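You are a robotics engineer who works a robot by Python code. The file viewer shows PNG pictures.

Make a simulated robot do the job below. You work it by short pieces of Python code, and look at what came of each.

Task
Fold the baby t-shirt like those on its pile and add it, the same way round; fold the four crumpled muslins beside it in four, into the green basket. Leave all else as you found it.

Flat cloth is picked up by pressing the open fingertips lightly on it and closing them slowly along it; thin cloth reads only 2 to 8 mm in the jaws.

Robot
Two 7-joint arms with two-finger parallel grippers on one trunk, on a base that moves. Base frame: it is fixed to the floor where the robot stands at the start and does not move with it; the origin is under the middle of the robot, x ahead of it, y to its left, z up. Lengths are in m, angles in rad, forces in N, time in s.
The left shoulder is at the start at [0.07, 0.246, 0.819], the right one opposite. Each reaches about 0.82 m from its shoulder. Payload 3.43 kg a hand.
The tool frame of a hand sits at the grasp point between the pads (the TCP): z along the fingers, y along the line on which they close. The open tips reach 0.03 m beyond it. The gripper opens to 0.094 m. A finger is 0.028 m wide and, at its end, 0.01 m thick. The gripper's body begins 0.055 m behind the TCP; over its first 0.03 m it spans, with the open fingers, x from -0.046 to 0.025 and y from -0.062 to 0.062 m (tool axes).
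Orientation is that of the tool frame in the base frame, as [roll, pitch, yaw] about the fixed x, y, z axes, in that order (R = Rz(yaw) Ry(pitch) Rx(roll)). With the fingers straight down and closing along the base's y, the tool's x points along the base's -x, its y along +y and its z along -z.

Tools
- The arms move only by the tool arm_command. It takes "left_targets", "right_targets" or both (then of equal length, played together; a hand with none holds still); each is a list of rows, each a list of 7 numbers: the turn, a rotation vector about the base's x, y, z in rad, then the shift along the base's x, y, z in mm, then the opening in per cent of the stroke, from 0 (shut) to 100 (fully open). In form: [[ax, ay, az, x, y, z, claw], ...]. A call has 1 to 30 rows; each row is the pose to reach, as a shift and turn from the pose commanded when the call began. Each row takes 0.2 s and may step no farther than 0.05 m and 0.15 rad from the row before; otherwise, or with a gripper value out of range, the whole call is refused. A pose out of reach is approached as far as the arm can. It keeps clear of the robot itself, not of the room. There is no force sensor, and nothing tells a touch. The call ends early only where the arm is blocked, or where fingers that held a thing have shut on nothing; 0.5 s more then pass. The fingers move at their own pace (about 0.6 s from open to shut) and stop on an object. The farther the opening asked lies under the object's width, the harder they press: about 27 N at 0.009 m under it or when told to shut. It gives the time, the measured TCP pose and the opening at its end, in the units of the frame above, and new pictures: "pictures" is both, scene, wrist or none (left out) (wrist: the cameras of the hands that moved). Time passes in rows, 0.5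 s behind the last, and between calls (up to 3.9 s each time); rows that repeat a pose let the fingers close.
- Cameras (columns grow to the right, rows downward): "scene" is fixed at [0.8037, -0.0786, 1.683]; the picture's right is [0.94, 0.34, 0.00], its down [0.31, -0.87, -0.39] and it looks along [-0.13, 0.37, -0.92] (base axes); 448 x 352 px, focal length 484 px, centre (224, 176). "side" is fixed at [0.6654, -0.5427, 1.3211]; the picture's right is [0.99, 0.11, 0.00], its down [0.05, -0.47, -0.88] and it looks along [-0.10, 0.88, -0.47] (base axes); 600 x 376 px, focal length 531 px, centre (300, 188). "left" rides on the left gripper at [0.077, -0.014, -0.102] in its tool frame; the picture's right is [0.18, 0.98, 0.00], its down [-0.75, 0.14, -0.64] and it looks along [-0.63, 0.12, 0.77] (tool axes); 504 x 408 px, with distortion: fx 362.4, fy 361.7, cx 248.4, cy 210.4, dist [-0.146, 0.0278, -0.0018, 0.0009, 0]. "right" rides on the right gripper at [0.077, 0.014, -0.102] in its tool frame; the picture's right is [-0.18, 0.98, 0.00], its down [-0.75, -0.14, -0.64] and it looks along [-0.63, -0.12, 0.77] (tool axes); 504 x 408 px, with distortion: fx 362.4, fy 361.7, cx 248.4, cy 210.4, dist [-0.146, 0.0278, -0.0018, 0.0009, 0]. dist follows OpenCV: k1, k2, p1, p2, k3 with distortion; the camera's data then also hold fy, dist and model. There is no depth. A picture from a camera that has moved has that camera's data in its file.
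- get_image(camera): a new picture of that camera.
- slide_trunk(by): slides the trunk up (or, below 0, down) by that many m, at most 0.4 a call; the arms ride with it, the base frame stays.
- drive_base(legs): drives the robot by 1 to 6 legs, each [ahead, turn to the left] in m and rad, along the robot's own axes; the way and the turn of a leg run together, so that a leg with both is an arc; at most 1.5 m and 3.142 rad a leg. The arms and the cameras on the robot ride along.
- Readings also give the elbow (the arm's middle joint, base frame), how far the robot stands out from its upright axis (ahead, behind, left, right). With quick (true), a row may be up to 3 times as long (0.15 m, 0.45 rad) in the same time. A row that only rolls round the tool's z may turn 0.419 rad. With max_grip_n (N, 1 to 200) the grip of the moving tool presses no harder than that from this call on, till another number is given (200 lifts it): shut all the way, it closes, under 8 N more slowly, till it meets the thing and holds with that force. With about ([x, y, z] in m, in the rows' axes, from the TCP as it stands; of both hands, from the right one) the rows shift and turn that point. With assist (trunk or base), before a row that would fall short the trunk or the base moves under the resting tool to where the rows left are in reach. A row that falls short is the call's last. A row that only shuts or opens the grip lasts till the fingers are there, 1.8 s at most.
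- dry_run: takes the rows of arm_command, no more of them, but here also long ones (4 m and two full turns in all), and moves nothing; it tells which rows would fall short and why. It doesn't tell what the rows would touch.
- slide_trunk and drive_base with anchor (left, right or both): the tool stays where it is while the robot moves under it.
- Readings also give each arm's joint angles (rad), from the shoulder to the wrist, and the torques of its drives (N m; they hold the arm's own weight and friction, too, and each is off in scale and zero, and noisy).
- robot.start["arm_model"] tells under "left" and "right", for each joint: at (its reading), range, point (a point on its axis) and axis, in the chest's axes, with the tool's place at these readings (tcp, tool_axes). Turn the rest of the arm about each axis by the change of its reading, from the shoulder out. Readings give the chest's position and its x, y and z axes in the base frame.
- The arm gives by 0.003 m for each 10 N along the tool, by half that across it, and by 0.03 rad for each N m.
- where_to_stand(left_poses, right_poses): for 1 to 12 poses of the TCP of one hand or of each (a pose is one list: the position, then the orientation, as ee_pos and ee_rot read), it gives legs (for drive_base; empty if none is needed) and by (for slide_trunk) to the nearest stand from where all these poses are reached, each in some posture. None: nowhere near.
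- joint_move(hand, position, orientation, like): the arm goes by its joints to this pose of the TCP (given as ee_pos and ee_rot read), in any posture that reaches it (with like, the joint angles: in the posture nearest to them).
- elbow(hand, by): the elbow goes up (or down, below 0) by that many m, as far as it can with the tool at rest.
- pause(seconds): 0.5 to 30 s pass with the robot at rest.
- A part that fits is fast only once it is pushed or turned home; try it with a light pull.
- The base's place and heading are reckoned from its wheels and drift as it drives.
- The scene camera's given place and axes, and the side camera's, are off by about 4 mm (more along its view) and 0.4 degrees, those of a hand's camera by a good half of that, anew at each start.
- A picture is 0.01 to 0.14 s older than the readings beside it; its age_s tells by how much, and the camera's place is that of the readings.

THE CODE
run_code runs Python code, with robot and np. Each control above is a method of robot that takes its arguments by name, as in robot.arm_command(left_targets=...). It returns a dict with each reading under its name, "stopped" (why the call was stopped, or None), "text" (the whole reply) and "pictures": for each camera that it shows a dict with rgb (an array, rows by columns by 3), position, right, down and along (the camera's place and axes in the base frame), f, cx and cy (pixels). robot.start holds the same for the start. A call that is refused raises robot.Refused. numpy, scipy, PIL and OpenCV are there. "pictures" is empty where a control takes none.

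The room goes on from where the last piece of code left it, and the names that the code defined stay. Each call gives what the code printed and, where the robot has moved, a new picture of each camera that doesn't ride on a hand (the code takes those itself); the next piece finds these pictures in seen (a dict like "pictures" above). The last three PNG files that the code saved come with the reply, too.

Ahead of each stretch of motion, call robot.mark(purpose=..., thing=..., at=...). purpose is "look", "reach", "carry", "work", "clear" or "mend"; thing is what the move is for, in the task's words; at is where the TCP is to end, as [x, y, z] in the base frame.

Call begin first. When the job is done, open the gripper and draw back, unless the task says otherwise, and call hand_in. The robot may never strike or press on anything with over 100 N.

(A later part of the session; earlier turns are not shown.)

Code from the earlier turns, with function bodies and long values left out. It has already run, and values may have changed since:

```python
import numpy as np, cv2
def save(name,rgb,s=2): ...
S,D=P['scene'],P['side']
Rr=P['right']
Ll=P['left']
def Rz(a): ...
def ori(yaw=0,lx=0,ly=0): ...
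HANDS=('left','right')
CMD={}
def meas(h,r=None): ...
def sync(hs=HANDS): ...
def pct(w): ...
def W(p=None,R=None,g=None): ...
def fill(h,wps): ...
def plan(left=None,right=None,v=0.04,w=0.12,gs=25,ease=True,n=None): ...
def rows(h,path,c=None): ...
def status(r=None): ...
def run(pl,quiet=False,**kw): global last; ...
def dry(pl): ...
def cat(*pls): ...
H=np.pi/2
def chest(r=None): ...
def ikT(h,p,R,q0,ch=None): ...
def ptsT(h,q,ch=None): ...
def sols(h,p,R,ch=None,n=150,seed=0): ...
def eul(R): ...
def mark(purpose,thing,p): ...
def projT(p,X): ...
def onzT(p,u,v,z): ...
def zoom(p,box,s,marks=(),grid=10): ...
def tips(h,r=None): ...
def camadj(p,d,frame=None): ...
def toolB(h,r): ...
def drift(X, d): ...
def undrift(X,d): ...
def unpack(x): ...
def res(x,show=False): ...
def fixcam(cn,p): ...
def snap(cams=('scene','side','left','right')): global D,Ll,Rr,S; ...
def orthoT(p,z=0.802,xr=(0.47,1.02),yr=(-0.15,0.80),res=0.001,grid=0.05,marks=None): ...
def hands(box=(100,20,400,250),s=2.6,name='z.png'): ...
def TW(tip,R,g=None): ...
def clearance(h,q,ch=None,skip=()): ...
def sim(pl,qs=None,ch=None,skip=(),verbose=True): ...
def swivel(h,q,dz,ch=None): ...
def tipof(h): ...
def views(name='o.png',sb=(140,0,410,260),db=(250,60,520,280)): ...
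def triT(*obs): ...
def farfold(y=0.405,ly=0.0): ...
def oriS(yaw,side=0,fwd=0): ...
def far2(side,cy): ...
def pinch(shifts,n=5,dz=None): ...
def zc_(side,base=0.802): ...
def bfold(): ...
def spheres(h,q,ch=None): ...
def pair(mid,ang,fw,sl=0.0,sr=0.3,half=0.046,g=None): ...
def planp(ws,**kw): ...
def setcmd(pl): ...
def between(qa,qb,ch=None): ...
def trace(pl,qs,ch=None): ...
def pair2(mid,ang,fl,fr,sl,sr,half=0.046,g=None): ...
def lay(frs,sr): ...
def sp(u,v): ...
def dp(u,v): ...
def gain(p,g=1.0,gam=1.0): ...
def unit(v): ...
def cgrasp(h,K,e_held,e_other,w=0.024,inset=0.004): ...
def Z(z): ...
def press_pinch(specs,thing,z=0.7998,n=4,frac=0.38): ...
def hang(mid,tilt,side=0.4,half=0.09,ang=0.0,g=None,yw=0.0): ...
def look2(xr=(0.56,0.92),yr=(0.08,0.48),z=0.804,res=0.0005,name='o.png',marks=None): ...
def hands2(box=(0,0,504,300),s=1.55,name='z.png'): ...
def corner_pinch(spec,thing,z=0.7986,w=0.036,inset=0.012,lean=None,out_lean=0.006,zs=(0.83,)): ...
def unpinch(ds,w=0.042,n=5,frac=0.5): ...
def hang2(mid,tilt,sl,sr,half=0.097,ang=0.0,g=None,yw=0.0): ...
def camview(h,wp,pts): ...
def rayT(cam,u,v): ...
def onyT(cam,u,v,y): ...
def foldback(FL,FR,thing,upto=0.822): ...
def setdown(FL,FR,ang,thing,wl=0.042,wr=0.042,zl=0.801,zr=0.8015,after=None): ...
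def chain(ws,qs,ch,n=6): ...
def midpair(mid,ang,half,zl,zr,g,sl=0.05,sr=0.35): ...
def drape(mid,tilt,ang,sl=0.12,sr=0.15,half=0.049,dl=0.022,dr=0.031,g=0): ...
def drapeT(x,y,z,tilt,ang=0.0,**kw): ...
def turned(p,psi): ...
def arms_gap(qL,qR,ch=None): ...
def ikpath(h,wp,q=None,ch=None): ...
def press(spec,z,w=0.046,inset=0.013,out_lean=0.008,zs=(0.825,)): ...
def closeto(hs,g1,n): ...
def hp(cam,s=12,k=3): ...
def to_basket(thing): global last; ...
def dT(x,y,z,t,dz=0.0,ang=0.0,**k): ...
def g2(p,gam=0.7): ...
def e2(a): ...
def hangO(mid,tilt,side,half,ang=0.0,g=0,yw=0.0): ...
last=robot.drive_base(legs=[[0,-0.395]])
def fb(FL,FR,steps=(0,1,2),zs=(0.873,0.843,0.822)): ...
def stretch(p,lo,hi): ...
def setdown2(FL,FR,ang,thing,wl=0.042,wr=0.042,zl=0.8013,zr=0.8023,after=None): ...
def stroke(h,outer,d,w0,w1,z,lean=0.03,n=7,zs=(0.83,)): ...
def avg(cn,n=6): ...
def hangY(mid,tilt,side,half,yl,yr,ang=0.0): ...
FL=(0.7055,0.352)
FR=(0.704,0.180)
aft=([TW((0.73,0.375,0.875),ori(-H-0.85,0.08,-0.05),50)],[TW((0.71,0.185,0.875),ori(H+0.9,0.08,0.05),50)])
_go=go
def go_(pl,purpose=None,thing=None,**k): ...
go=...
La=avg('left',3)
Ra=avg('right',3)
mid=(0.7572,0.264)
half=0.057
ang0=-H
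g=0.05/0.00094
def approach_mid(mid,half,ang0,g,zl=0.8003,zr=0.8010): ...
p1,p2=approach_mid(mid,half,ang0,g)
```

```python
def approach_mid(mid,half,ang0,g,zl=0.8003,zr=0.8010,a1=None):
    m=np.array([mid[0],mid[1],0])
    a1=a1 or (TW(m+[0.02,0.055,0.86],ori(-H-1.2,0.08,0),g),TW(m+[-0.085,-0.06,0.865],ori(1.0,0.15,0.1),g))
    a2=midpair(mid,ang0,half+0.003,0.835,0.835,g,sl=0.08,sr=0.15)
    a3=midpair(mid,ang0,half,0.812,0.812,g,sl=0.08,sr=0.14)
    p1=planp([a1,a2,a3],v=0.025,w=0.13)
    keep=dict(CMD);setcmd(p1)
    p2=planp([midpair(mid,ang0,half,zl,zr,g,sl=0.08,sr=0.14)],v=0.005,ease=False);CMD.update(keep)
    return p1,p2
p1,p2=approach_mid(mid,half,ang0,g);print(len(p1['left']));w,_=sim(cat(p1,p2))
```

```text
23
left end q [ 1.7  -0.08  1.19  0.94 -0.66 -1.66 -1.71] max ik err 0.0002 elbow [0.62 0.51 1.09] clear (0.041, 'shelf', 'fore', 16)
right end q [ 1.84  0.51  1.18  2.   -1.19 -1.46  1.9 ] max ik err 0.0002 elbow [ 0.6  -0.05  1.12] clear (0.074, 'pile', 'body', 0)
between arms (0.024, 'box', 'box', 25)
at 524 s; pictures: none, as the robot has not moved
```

```python
go(cat(p1,p2),'reach','white muslin')
snap();La=avg('left',3);Ra=avg('right',3)
save('z.png',np.hstack([zoom(stretch(La,60,255),(60,0,440,300),2.3,grid=20),zoom(stretch(Ra,60,255),(60,0,440,300),2.3,grid=20)]),1)
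save('o.png',np.hstack([orthoT(hp(Ra),0.803,(0.66,0.76),(0.2,0.33),0.00018,0.01),orthoT(hp(La),0.803,(0.76,0.86),(0.2,0.33),0.00018,0.01)]),1)
```

```text
left end q [ 1.7  -0.08  1.19  0.94 -0.66 -1.66 -1.71] max ik err 0.0002 elbow [0.62 0.51 1.09] clear (0.041, 'shelf', 'fore', 16)
right end q [ 1.84  0.51  1.18  2.   -1.19 -1.46  1.9 ] max ik err 0.0002 elbow [ 0.6  -0.05  1.12] clear (0.074, 'pile', 'body', 0)
between arms (0.024, 'box', 'box', 25)
left T [0.8162 0.264  0.8315] err mm [-0.4  0.   1.3] rot err 0.005 w 0.0496 q [ 1.7  -0.08  1.18  0.94 -0.66 -1.65 -1.72] elb [0.62 0.51 1.09]
right T [0.6955 0.2646 0.8334] err mm [-0.5  0.6  2.7] rot err 0.005 w 0.048 q [ 1.84  0.51  1.18  1.99 -1.18 -1.45  1.9 ] elb [ 0.6  -0.05  1.12]
chest [0.262 0.314 1.065] t 529.7 stopped None
at 530 s; pictures: scene, side, z.png, o.png
```

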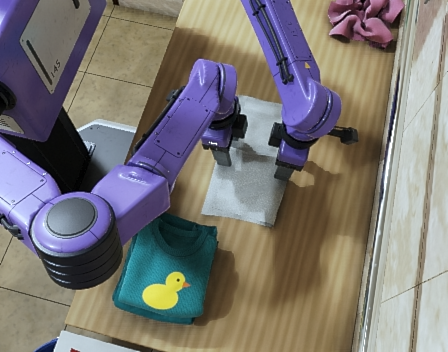

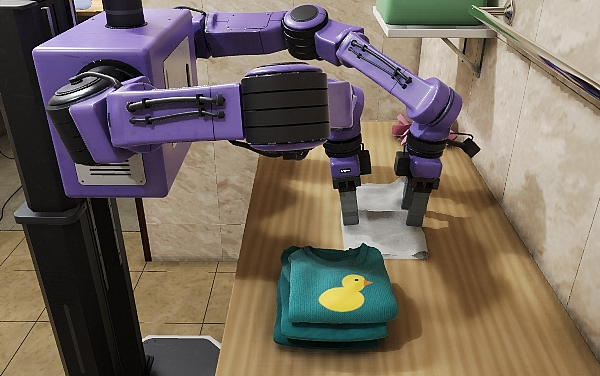

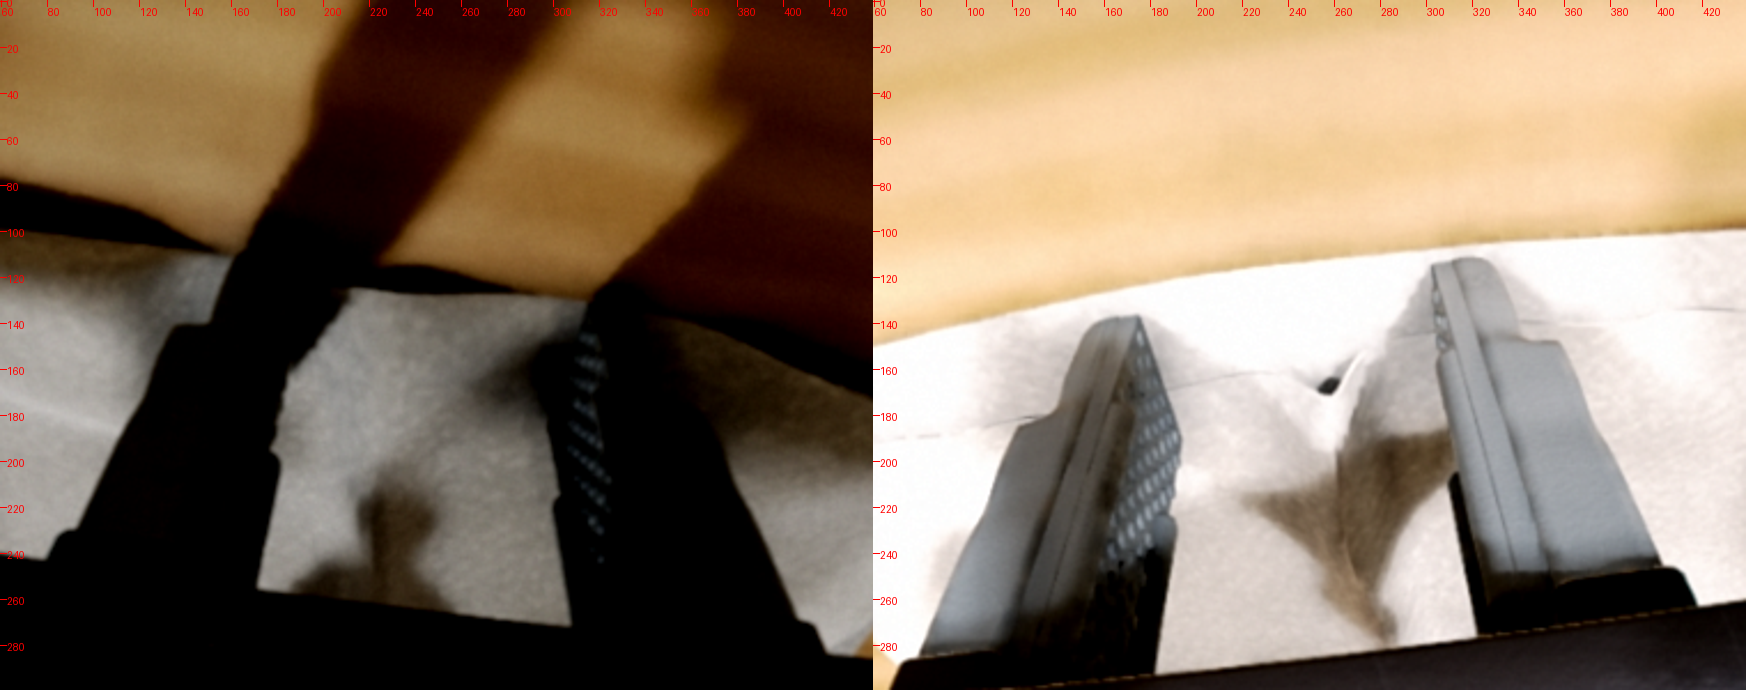

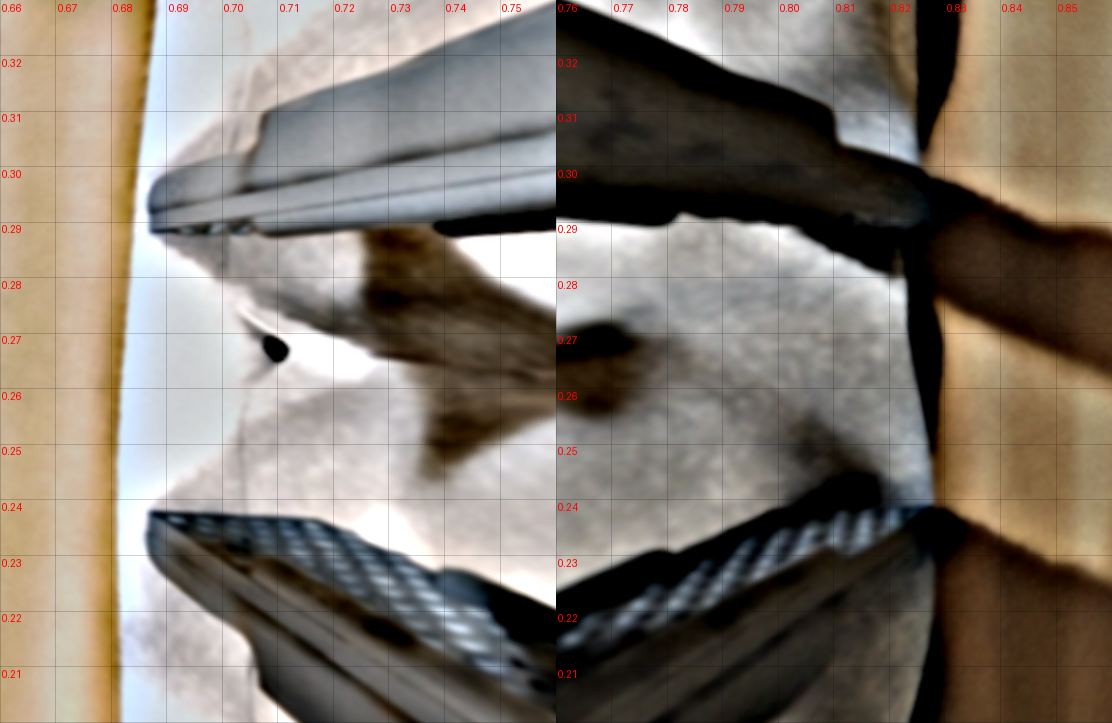

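```python
go(closeto(HANDS,0,8),'reach','white muslin')
snap()
save('z.png',np.hstack([zoom(gain(Ll,1.2,1.3),(60,0,440,300),2.3,grid=20),zoom(stretch(Rr,60,255),(60,0,440,300),2.3,grid=20)]),1)
save('o.png',zoom(D,(310,160,460,280),7,grid=0),1)
```

```text
left end q [ 1.69 -0.09  1.18  0.93 -0.66 -1.65 -1.72] max ik err 0.0 elbow [0.62 0.51 1.09] clear (0.045, 'shelf', 'fore', 0)
right end q [ 1.84  0.51  1.18  1.99 -1.19 -1.45  1.89] max ik err 0.0 elbow [ 0.6  -0.05  1.12] clear (0.08, 'table', 'body', 0)
between arms (0.024, 'box', 'box', 7)
left T [0.8157 0.2641 0.832 ] err mm [-0.9  0.1  1.8] rot err 0.006 w 0.0067 q [ 1.7  -0.08  1.18  0.94 -0.66 -1.65 -1.72] elb [0.62 0.51 1.09]
right T [0.6952 0.2645 0.8335] err mm [-0.8  0.5  2.8] rot err 0.005 w 0.0029 q [ 1.85  0.51  1.18  2.   -1.18 -1.45  1.9 ] elb [ 0.6  -0.05  1.13]
chest [0.262 0.314 1.065] t 537.4 stopped None
at 537 s; pictures: scene, side, z.png, o.png
```

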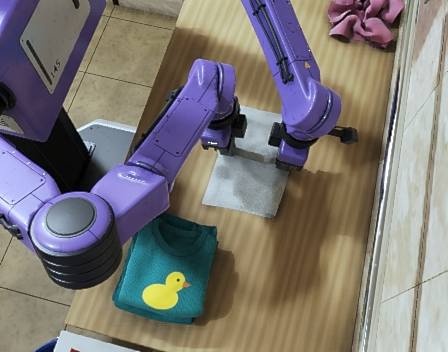

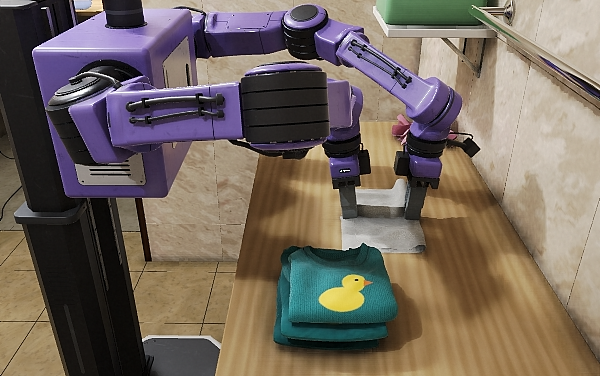

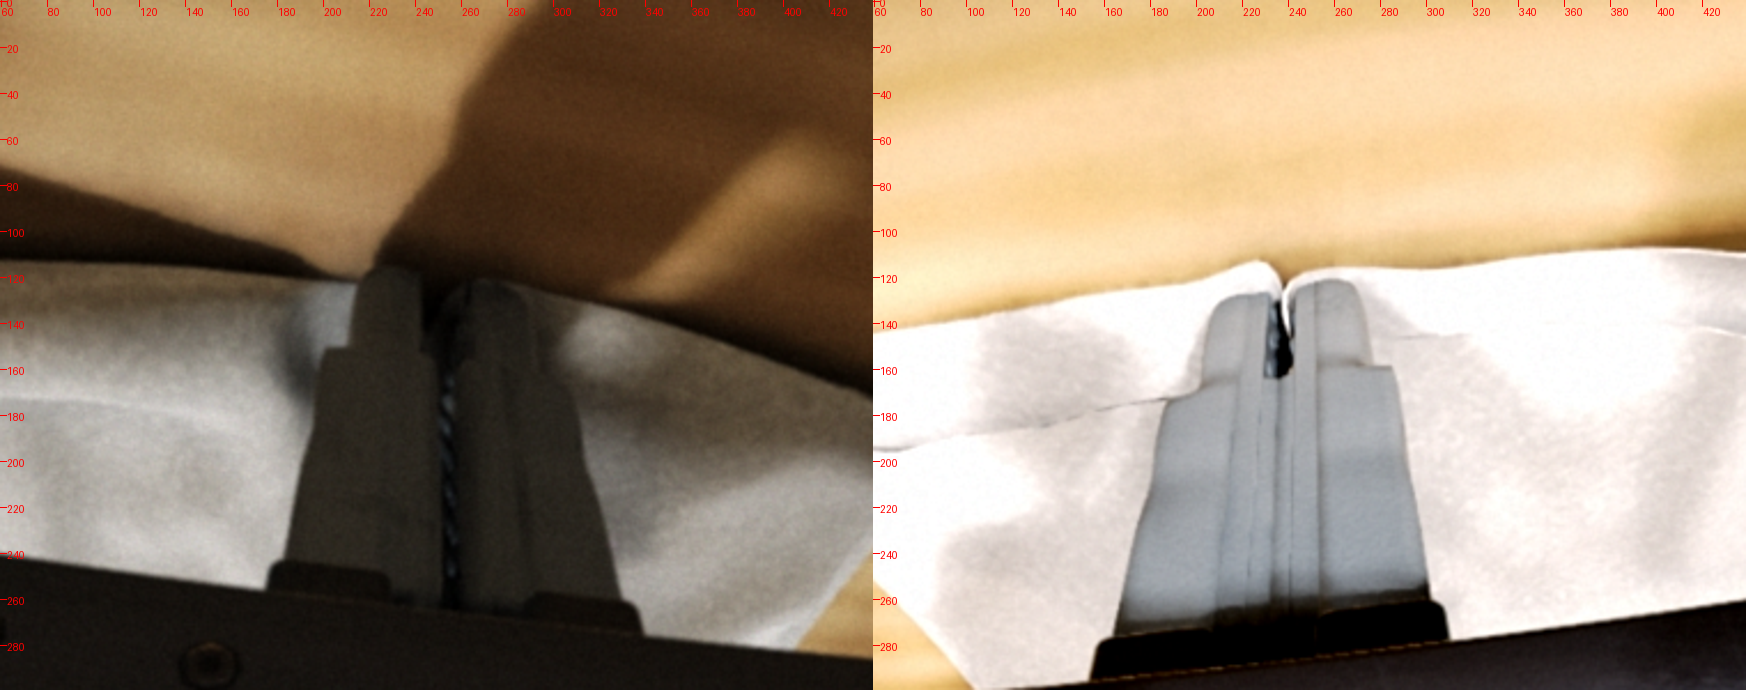

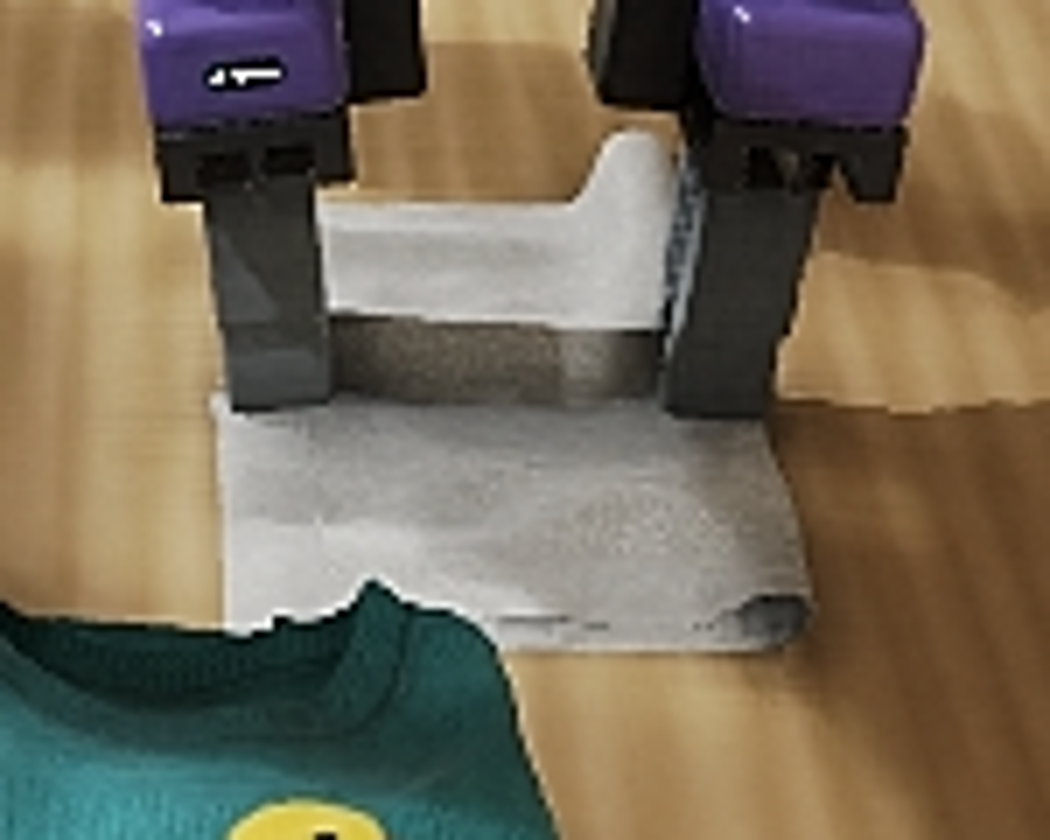

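```python
kw=dict(sl=0.08,sr=0.13,half=0.059,dl=0.024,dr=0.024)
ws=[drape((0.757,0.264,0.84),0,-H,**kw),drape((0.757,0.266,0.89),0,-H,**kw),drape((0.745,0.28,0.97),0.02,-1.5,**kw),drape((0.727,0.308,1.02),0.2,-0.92,**kw),drape((0.712,0.335,1.061),0.4,-0.42,**kw)]
pl=planp(ws,v=0.022);go(pl,'work','white muslin')
snap();views('o.png',sb=(140,0,410,260),db=(220,0,490,250));hands2(box=(0,0,504,330))
```

```text
left end q [ 2.49  0.64  1.08  1.93 -0.69 -1.31 -0.53] max ik err 0.0002 elbow [0.49 0.71 1.25] clear (0.018, 'basket', 'cam', 16)
right end q [ 2.09  0.5   1.61  1.98 -0.77 -2.04  0.99] max ik err 0.0 elbow [ 0.57 -0.04  1.2 ] clear (0.094, 'table', 'body', 0)
between arms (0.019, 'box', 'box', 10)
left T [0.7337 0.3906 1.0664] err mm [-0.4  0.4 -0.1] rot err 0.005 w 0.0026 q [ 2.5   0.64  1.08  1.93 -0.68 -1.31 -0.52] elb [0.49 0.71 1.25]
right T [0.6853 0.2823 1.0666] err mm [-0.2  0.9  0.1] rot err 0.003 w 0.0029 q [ 2.09  0.5   1.62  1.98 -0.76 -2.05  1.  ] elb [ 0.57 -0.04  1.2 ]
chest [0.263 0.314 1.064] t 541.7 stopped None
at 542 s; pictures: scene, side, o.png, z.png
```

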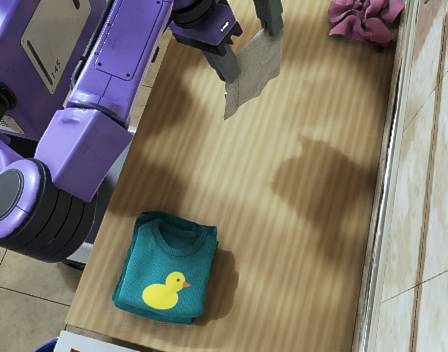

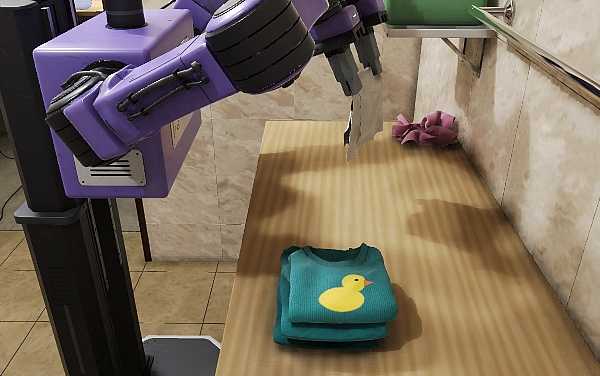

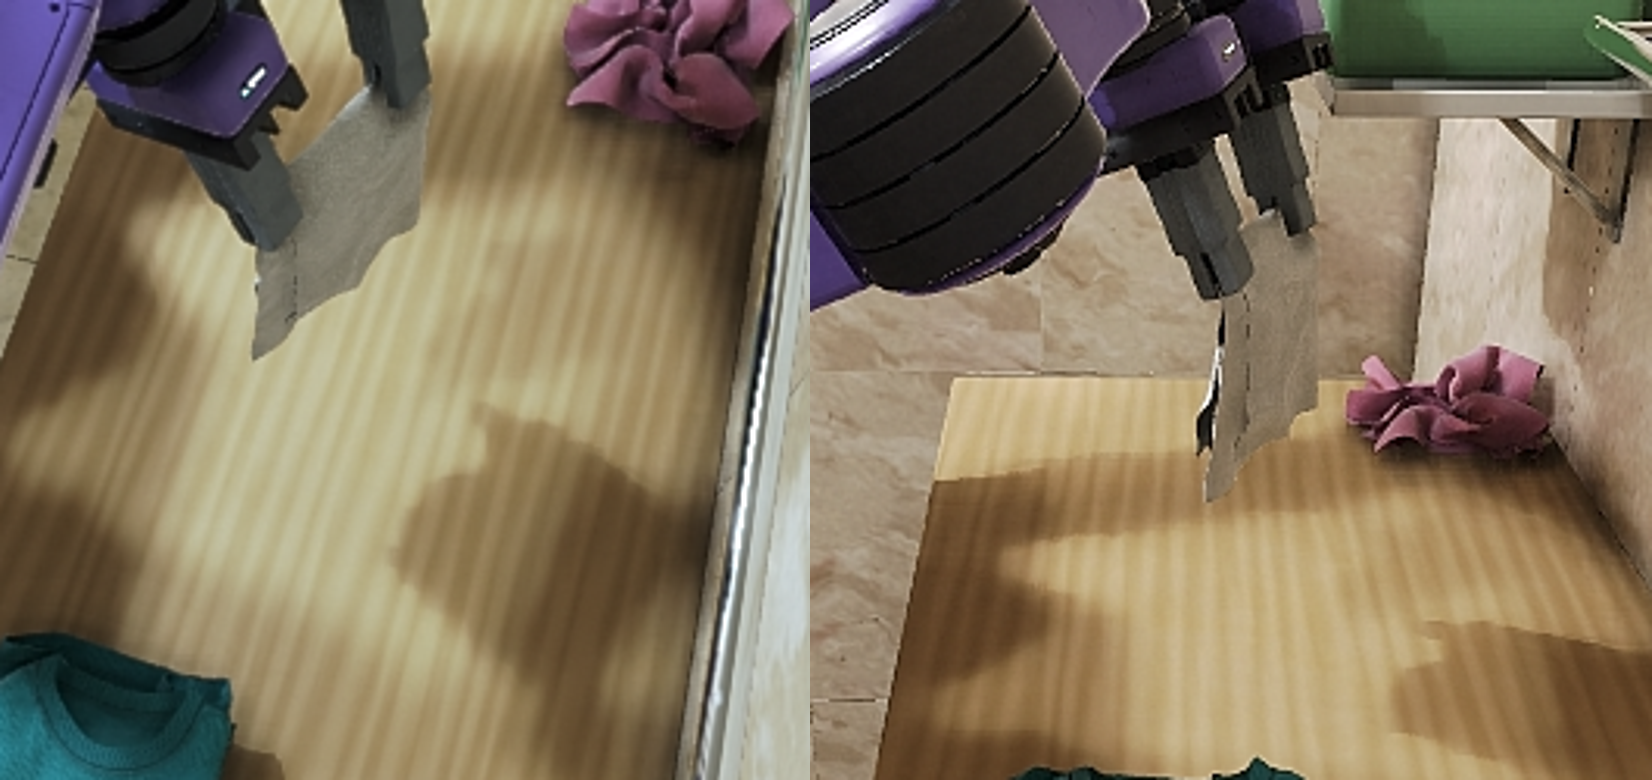

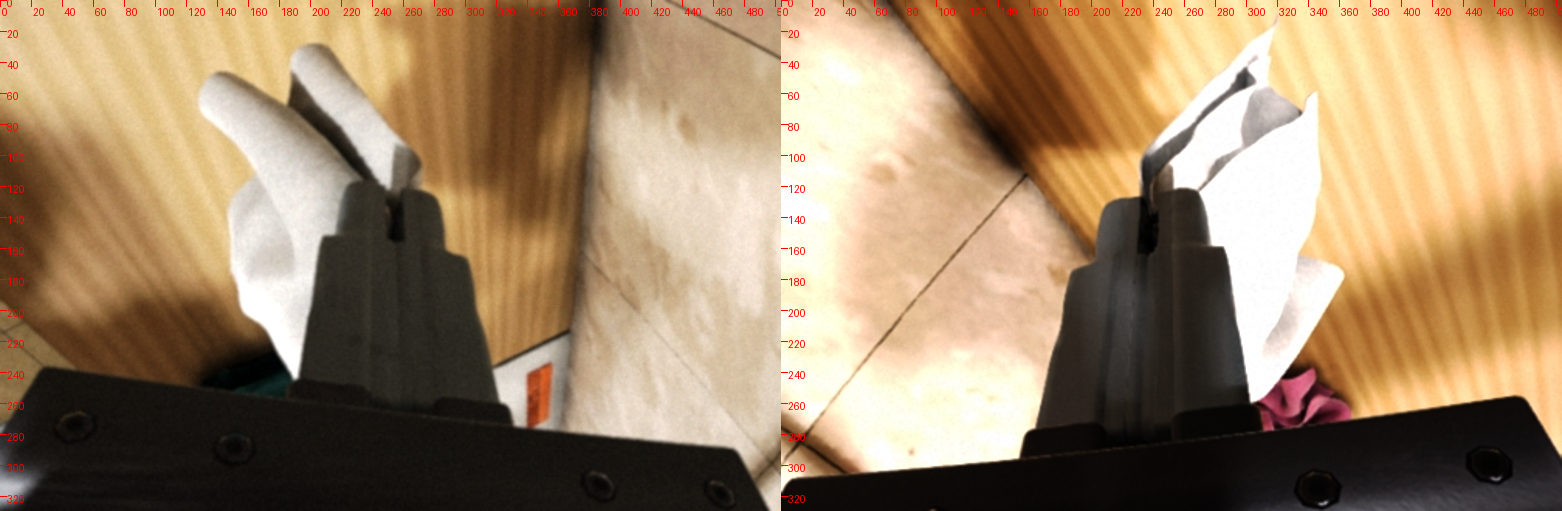

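```python
def to_basket(thing,up=None):
    global last
    c,Rc=chest();up=up or round(1.249-c[2],3);turn=round(0.41-np.arctan2(Rc[1,0],Rc[0,0]),3);print(up,turn)
    mark('carry',thing,CMD['left'][0]+Z(up))
    last=robot.slide_trunk(by=up);assert not last['stopped'],last['text'];sync()
    c0=chest()[0]*[1,1,0]
    mark('carry',thing,c0+Rz(turn)@(CMD['left'][0]-c0))
    last=robot.drive_base(legs=[[0,turn]]);print(last['stopped']);sync();status()
    c,Rc=chest();print('heading',np.arctan2(Rc[1,0],Rc[0,0]),tipof('left'),tipof('right'))
    snap()
    a=orthoT(gain(Rr,1,1.2),1.173,(0.72,1.04),(0.46,0.82),0.0005,0.02);b=orthoT(gain(Ll,1.3,1.2),1.173,(0.72,1.04),(0.46,0.82),0.0005,0.02)
    save('o.png',np.hstack([a,b]),1);hands2(box=(0,0,504,330))
to_basket('white muslin')
print(CMD['left'][2],CMD['right'][2])
```

```text
0.185 0.401
None
left T [0.6679 0.5664 1.2512] err mm [0. 0. 0.] rot err 0.0 w 0.0026 q [ 2.49  0.64  1.09  1.93 -0.69 -1.31 -0.52] elb [0.32 0.77 1.44]
right T [0.6655 0.448  1.2514] err mm [0. 0. 0.] rot err 0.0 w 0.0029 q [ 2.09  0.5   1.62  1.98 -0.76 -2.05  1.  ] elb [0.68 0.11 1.38]
chest [0.264 0.313 1.249] t 546.2 stopped None
heading 0.408522303092235 [0.67954737 0.56389766 1.22365444] [0.67713869 0.45161661 1.22400544]
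0.0 0.0
at 546 s; pictures: scene, side, o.png, z.png
```

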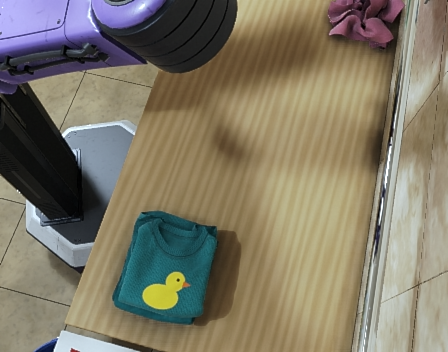

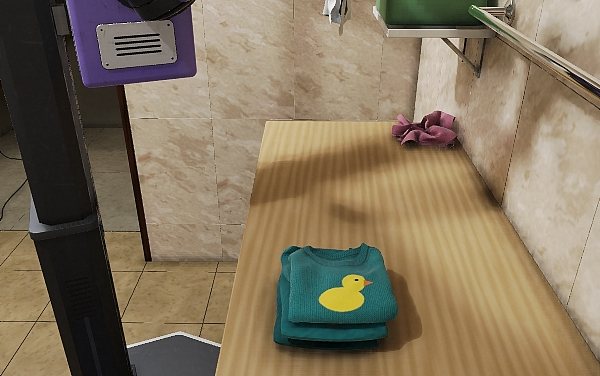

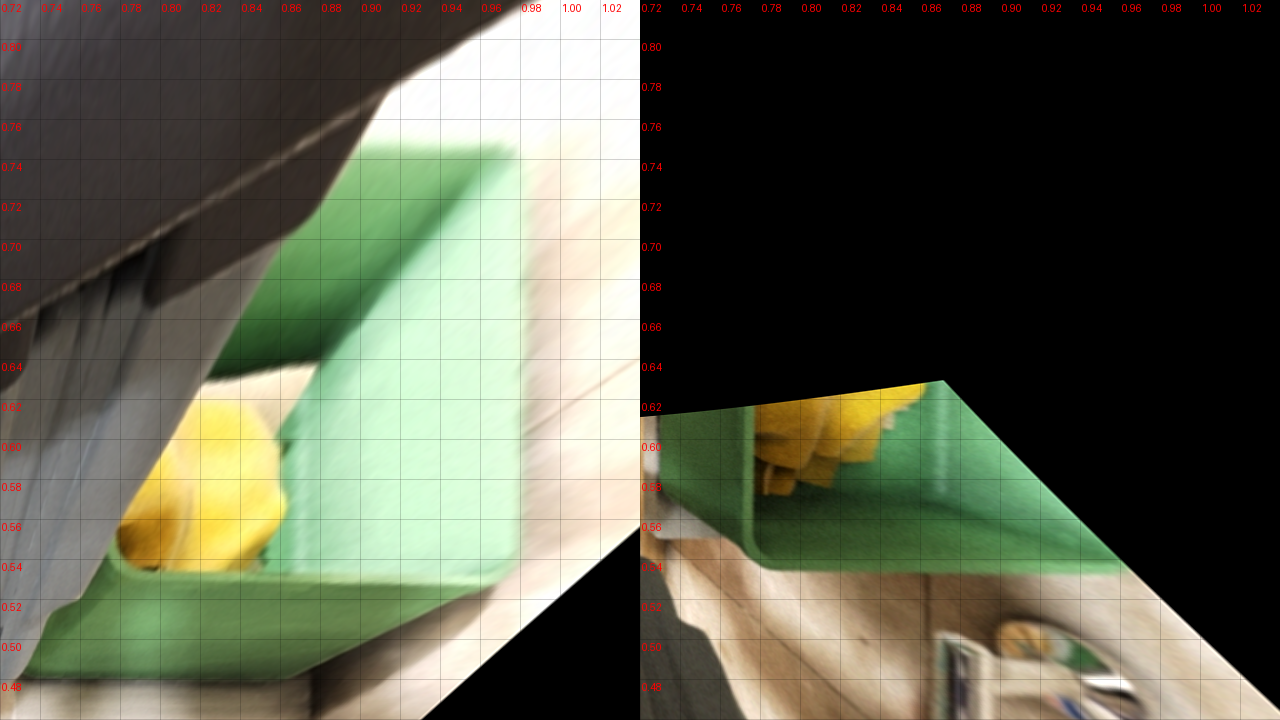

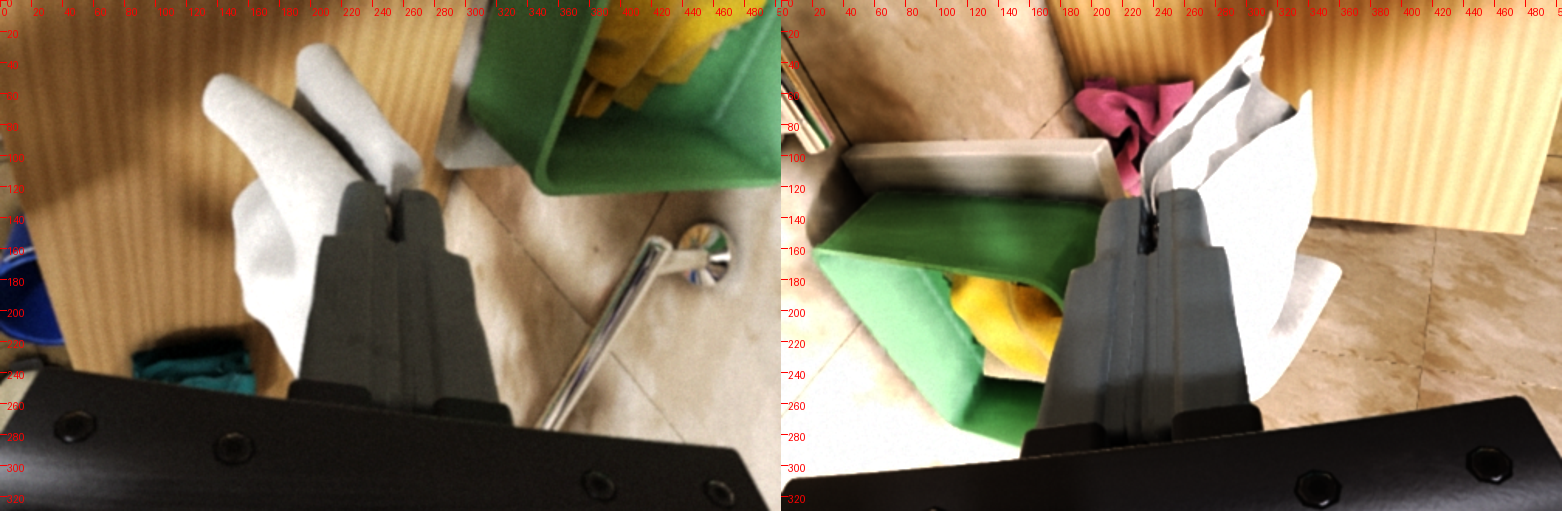

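```python
yb=0.643
ws=[dT(0.715,0.56,1.315,.7),dT(0.82,0.63,1.325,.82),dT(0.918,yb,1.312,.88),dT(0.93,yb,1.270,.88)]
go(planp(ws,v=0.03),'carry','white muslin',skip=('basket',))
snap();hands2(box=(0,0,504,330))
```

```text
left end q [ 2.04  0.39  1.22  1.01 -0.95 -0.92 -1.18] max ik err 0.0 elbow [0.43 0.74 1.37] clear (0.09, 'wall', 'body', 13)
right end q [ 1.86  0.03  1.62  0.98 -1.65 -1.73  0.25] max ik err 0.0 elbow [0.67 0.24 1.33] clear (0.089, 'wall', 'body', 13)
between arms (0.021, 'box', 'box', 0)
left T [0.9064 0.7038 1.2888] err mm [-0.5  1.4 -0.3] rot err 0.001 w 0.0026 q [ 2.04  0.39  1.22  1.01 -0.94 -0.92 -1.18] elb [0.43 0.75 1.36]
right T [0.9066 0.5843 1.2889] err mm [-0.4  1.1 -0.2] rot err 0.003 w 0.0029 q [ 1.88  0.03  1.58  0.98 -1.62 -1.71  0.25] elb [0.67 0.24 1.34]
chest [0.263 0.315 1.248] t 550.1 stopped None
at 550 s; pictures: scene, side, z.png
```

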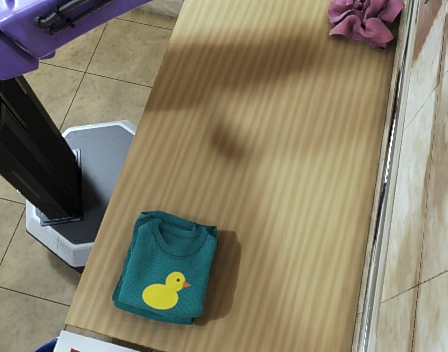

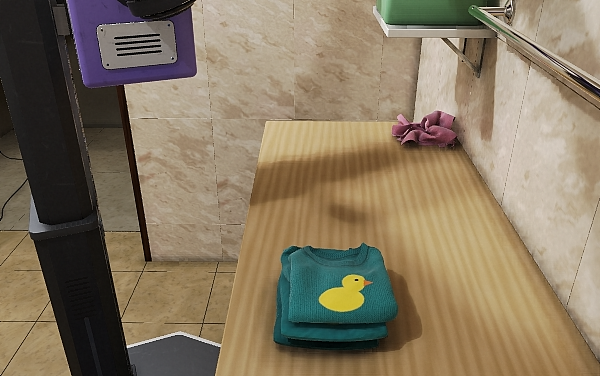

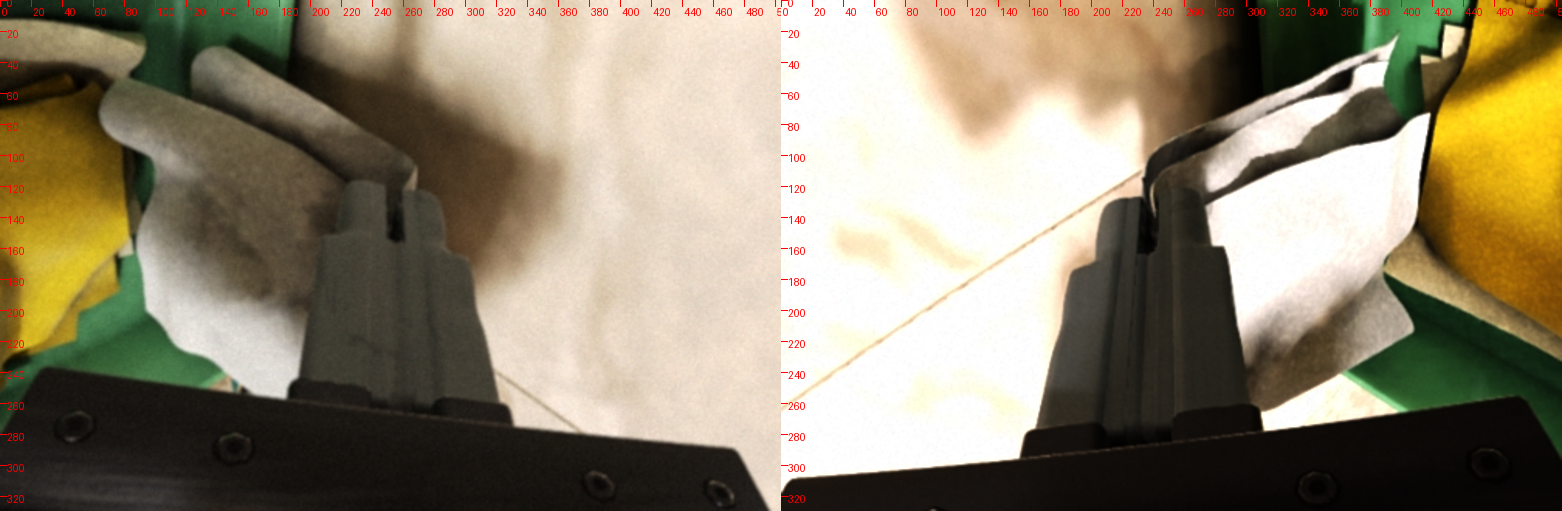

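```python
ws=[dT(0.966,yb,1.262,.92,0.002),dT(0.965,yb,1.242,.9,0.004),dT(0.938,yb,1.236,.82,0.004),dT(0.907,yb,1.219,.68,0.003),dT(0.876,yb,1.192,.52,0.002),dT(0.851,yb,1.167,.42,0.001),dT(0.835,yb,1.151,.36,0.001)]
go(planp(ws,v=0.02),'carry','white muslin',skip=('basket',))
snap();hands2(box=(0,0,504,330))
a=orthoT(gain(Rr,1,1.2),1.14,(0.78,1.0),(0.52,0.76),0.0003,0.02);b=orthoT(gain(Ll,1.3,1.5),1.14,(0.78,1.0),(0.52,0.76),0.0003,0.02)
save('o.png',np.hstack([a,b]),1)
```

```text
left end q [ 2.02  0.43  1.13  1.13 -0.7  -1.38 -1.  ] max ik err 0.0002 elbow [0.42 0.76 1.36] clear (0.041, 'bfront', 'body', 11)
right end q [ 1.73  0.08  1.67  1.1  -1.21 -1.89  0.42] max ik err 0.0002 elbow [0.69 0.24 1.3 ] clear (0.038, 'bfront', 'body', 11)
between arms (0.022, 'box', 'box', 11)
left T [0.8237 0.7038 1.1795] err mm [-0.8  1.3 -0.6] rot err 0.005 w 0.0026 q [ 2.02  0.43  1.12  1.14 -0.7  -1.36 -1.  ] elb [0.42 0.76 1.36]
right T [0.8238 0.5841 1.1783] err mm [-0.7  0.8  0.3] rot err 0.004 w 0.0026 q [ 1.72  0.08  1.67  1.1  -1.22 -1.89  0.43] elb [0.69 0.24 1.3 ]
chest [0.263 0.315 1.249] t 553.8 stopped None
at 554 s; pictures: scene, side, z.png, o.png
```

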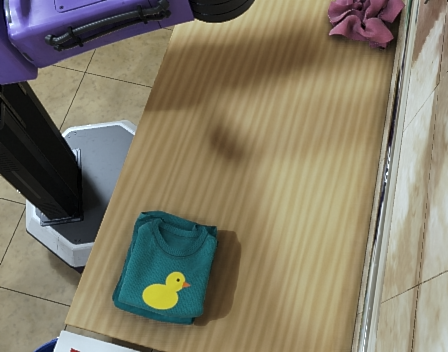

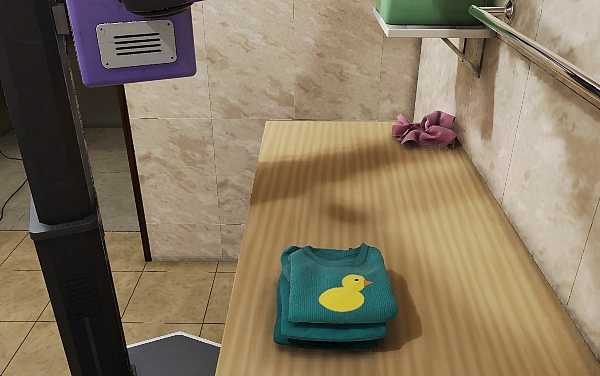

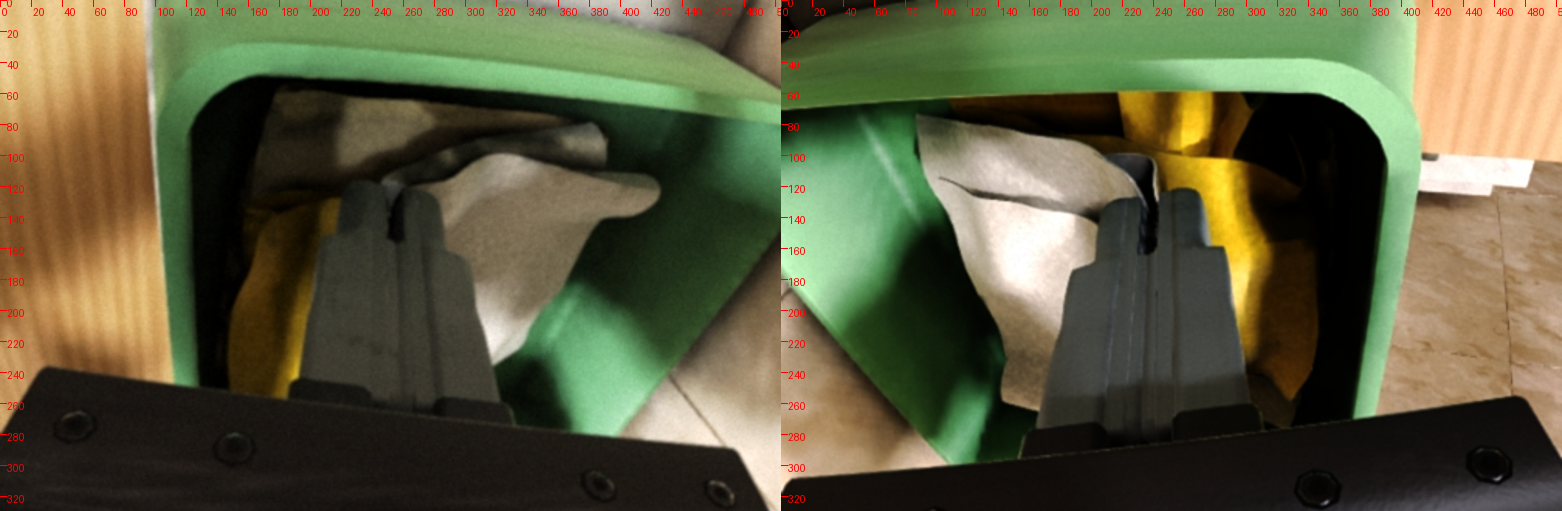

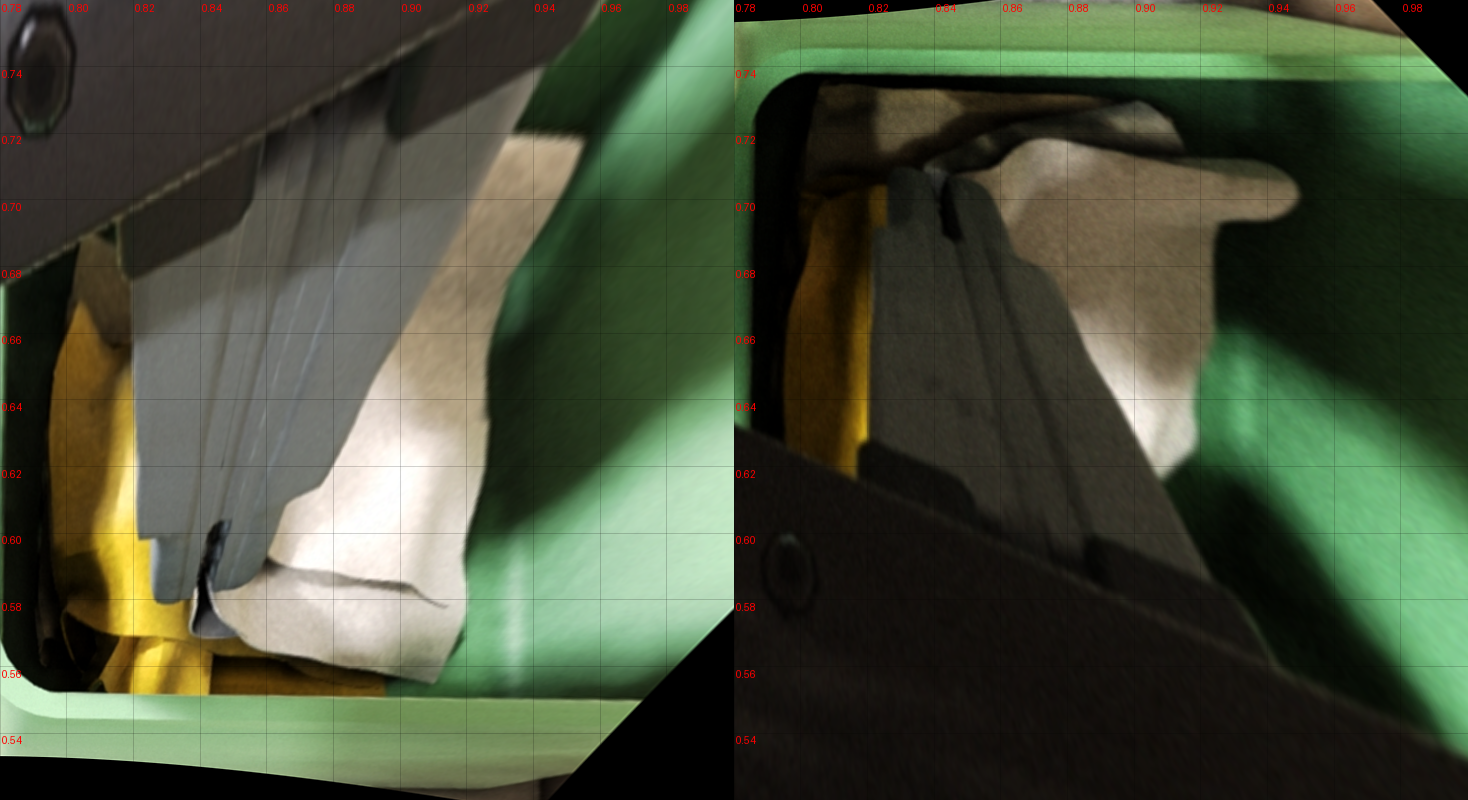

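```python
p1=planp([dT(0.825,yb,1.144,.36,0.001)],v=0.008,ease=False)
keep=dict(CMD);setcmd(p1)
p2=closeto(HANDS,15,2);setcmd(p2)
p3=planp([dT(0.815,yb,1.158,.33,0.001,g=15),dT(0.813,yb,1.184,.28,0.001,g=15),dT(0.812,yb,1.245,.3,0.0,g=15)],v=0.02)
CMD.update(keep)
go(cat(p1,p2),'carry','white muslin',skip=('basket',))
go(p3,'clear','white muslin',skip=('basket',))
snap();hands2(box=(0,0,504,330));L6,R6=Ll,Rr
a=orthoT(gain(Rr,1,1.0),1.14,(0.78,1.0),(0.52,0.76),0.0003,0.02);b=orthoT(gain(Ll,1.3,1.3),1.14,(0.78,1.0),(0.52,0.76),0.0003,0.02)
save('o.png',np.hstack([a,b]),1)
```

```text
left end q [ 2.03  0.46  1.1   1.2  -0.72 -1.34 -0.99] max ik err 0.0001 elbow [0.42 0.76 1.36] clear (0.042, 'bfront', 'body', 0)
right end q [ 1.71  0.09  1.66  1.15 -1.22 -1.89  0.46] max ik err 0.0001 elbow [0.69 0.23 1.29] clear (0.04, 'bfront', 'body', 0)
between arms (0.022, 'box', 'box', 3)
left T [0.8139 0.7036 1.1726] err mm [-0.5  1.2 -0.5] rot err 0.005 w 0.0138 q [ 2.04  0.46  1.1   1.2  -0.71 -1.35 -0.99] elb [0.42 0.76 1.36]
right T [0.8132 0.5845 1.1705] err mm [-1.3  1.3 -0.5] rot err 0.005 w 0.0144 q [ 1.72  0.09  1.65  1.15 -1.22 -1.88  0.46] elb [0.69 0.23 1.3 ]
chest [0.263 0.315 1.249] t 559.8 stopped None
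left end q [ 2.15  0.37  1.15  1.   -0.47 -1.68 -0.93] max ik err 0.0 elbow [0.42 0.74 1.39] clear (0.059, 'bfront', 'body', 0)
right end q [ 1.89 -0.    1.74  0.93 -0.96 -2.1   0.46] max ik err 0.0 elbow [0.66 0.25 1.34] clear (0.057, 'bfront', 'body', 0)
between arms (0.022, 'box', 'box', 5)
left T [0.8021 0.7037 1.2737] err mm [-1.1  1.2  0.1] rot err 0.005 w 0.0138 q [ 2.15  0.38  1.16  1.   -0.48 -1.69 -0.93] elb [0.42 0.74 1.39]
right T [0.8019 0.5838 1.2738] err mm [-1.3  0.6  0.2] rot err 0.002 w 0.0144 q [ 1.88 -0.    1.75  0.93 -0.96 -2.11  0.46] elb [0.66 0.25 1.34]
chest [0.263 0.314 1.249] t 561.6 stopped None
at 562 s; pictures: scene, side, z.png, o.png
```

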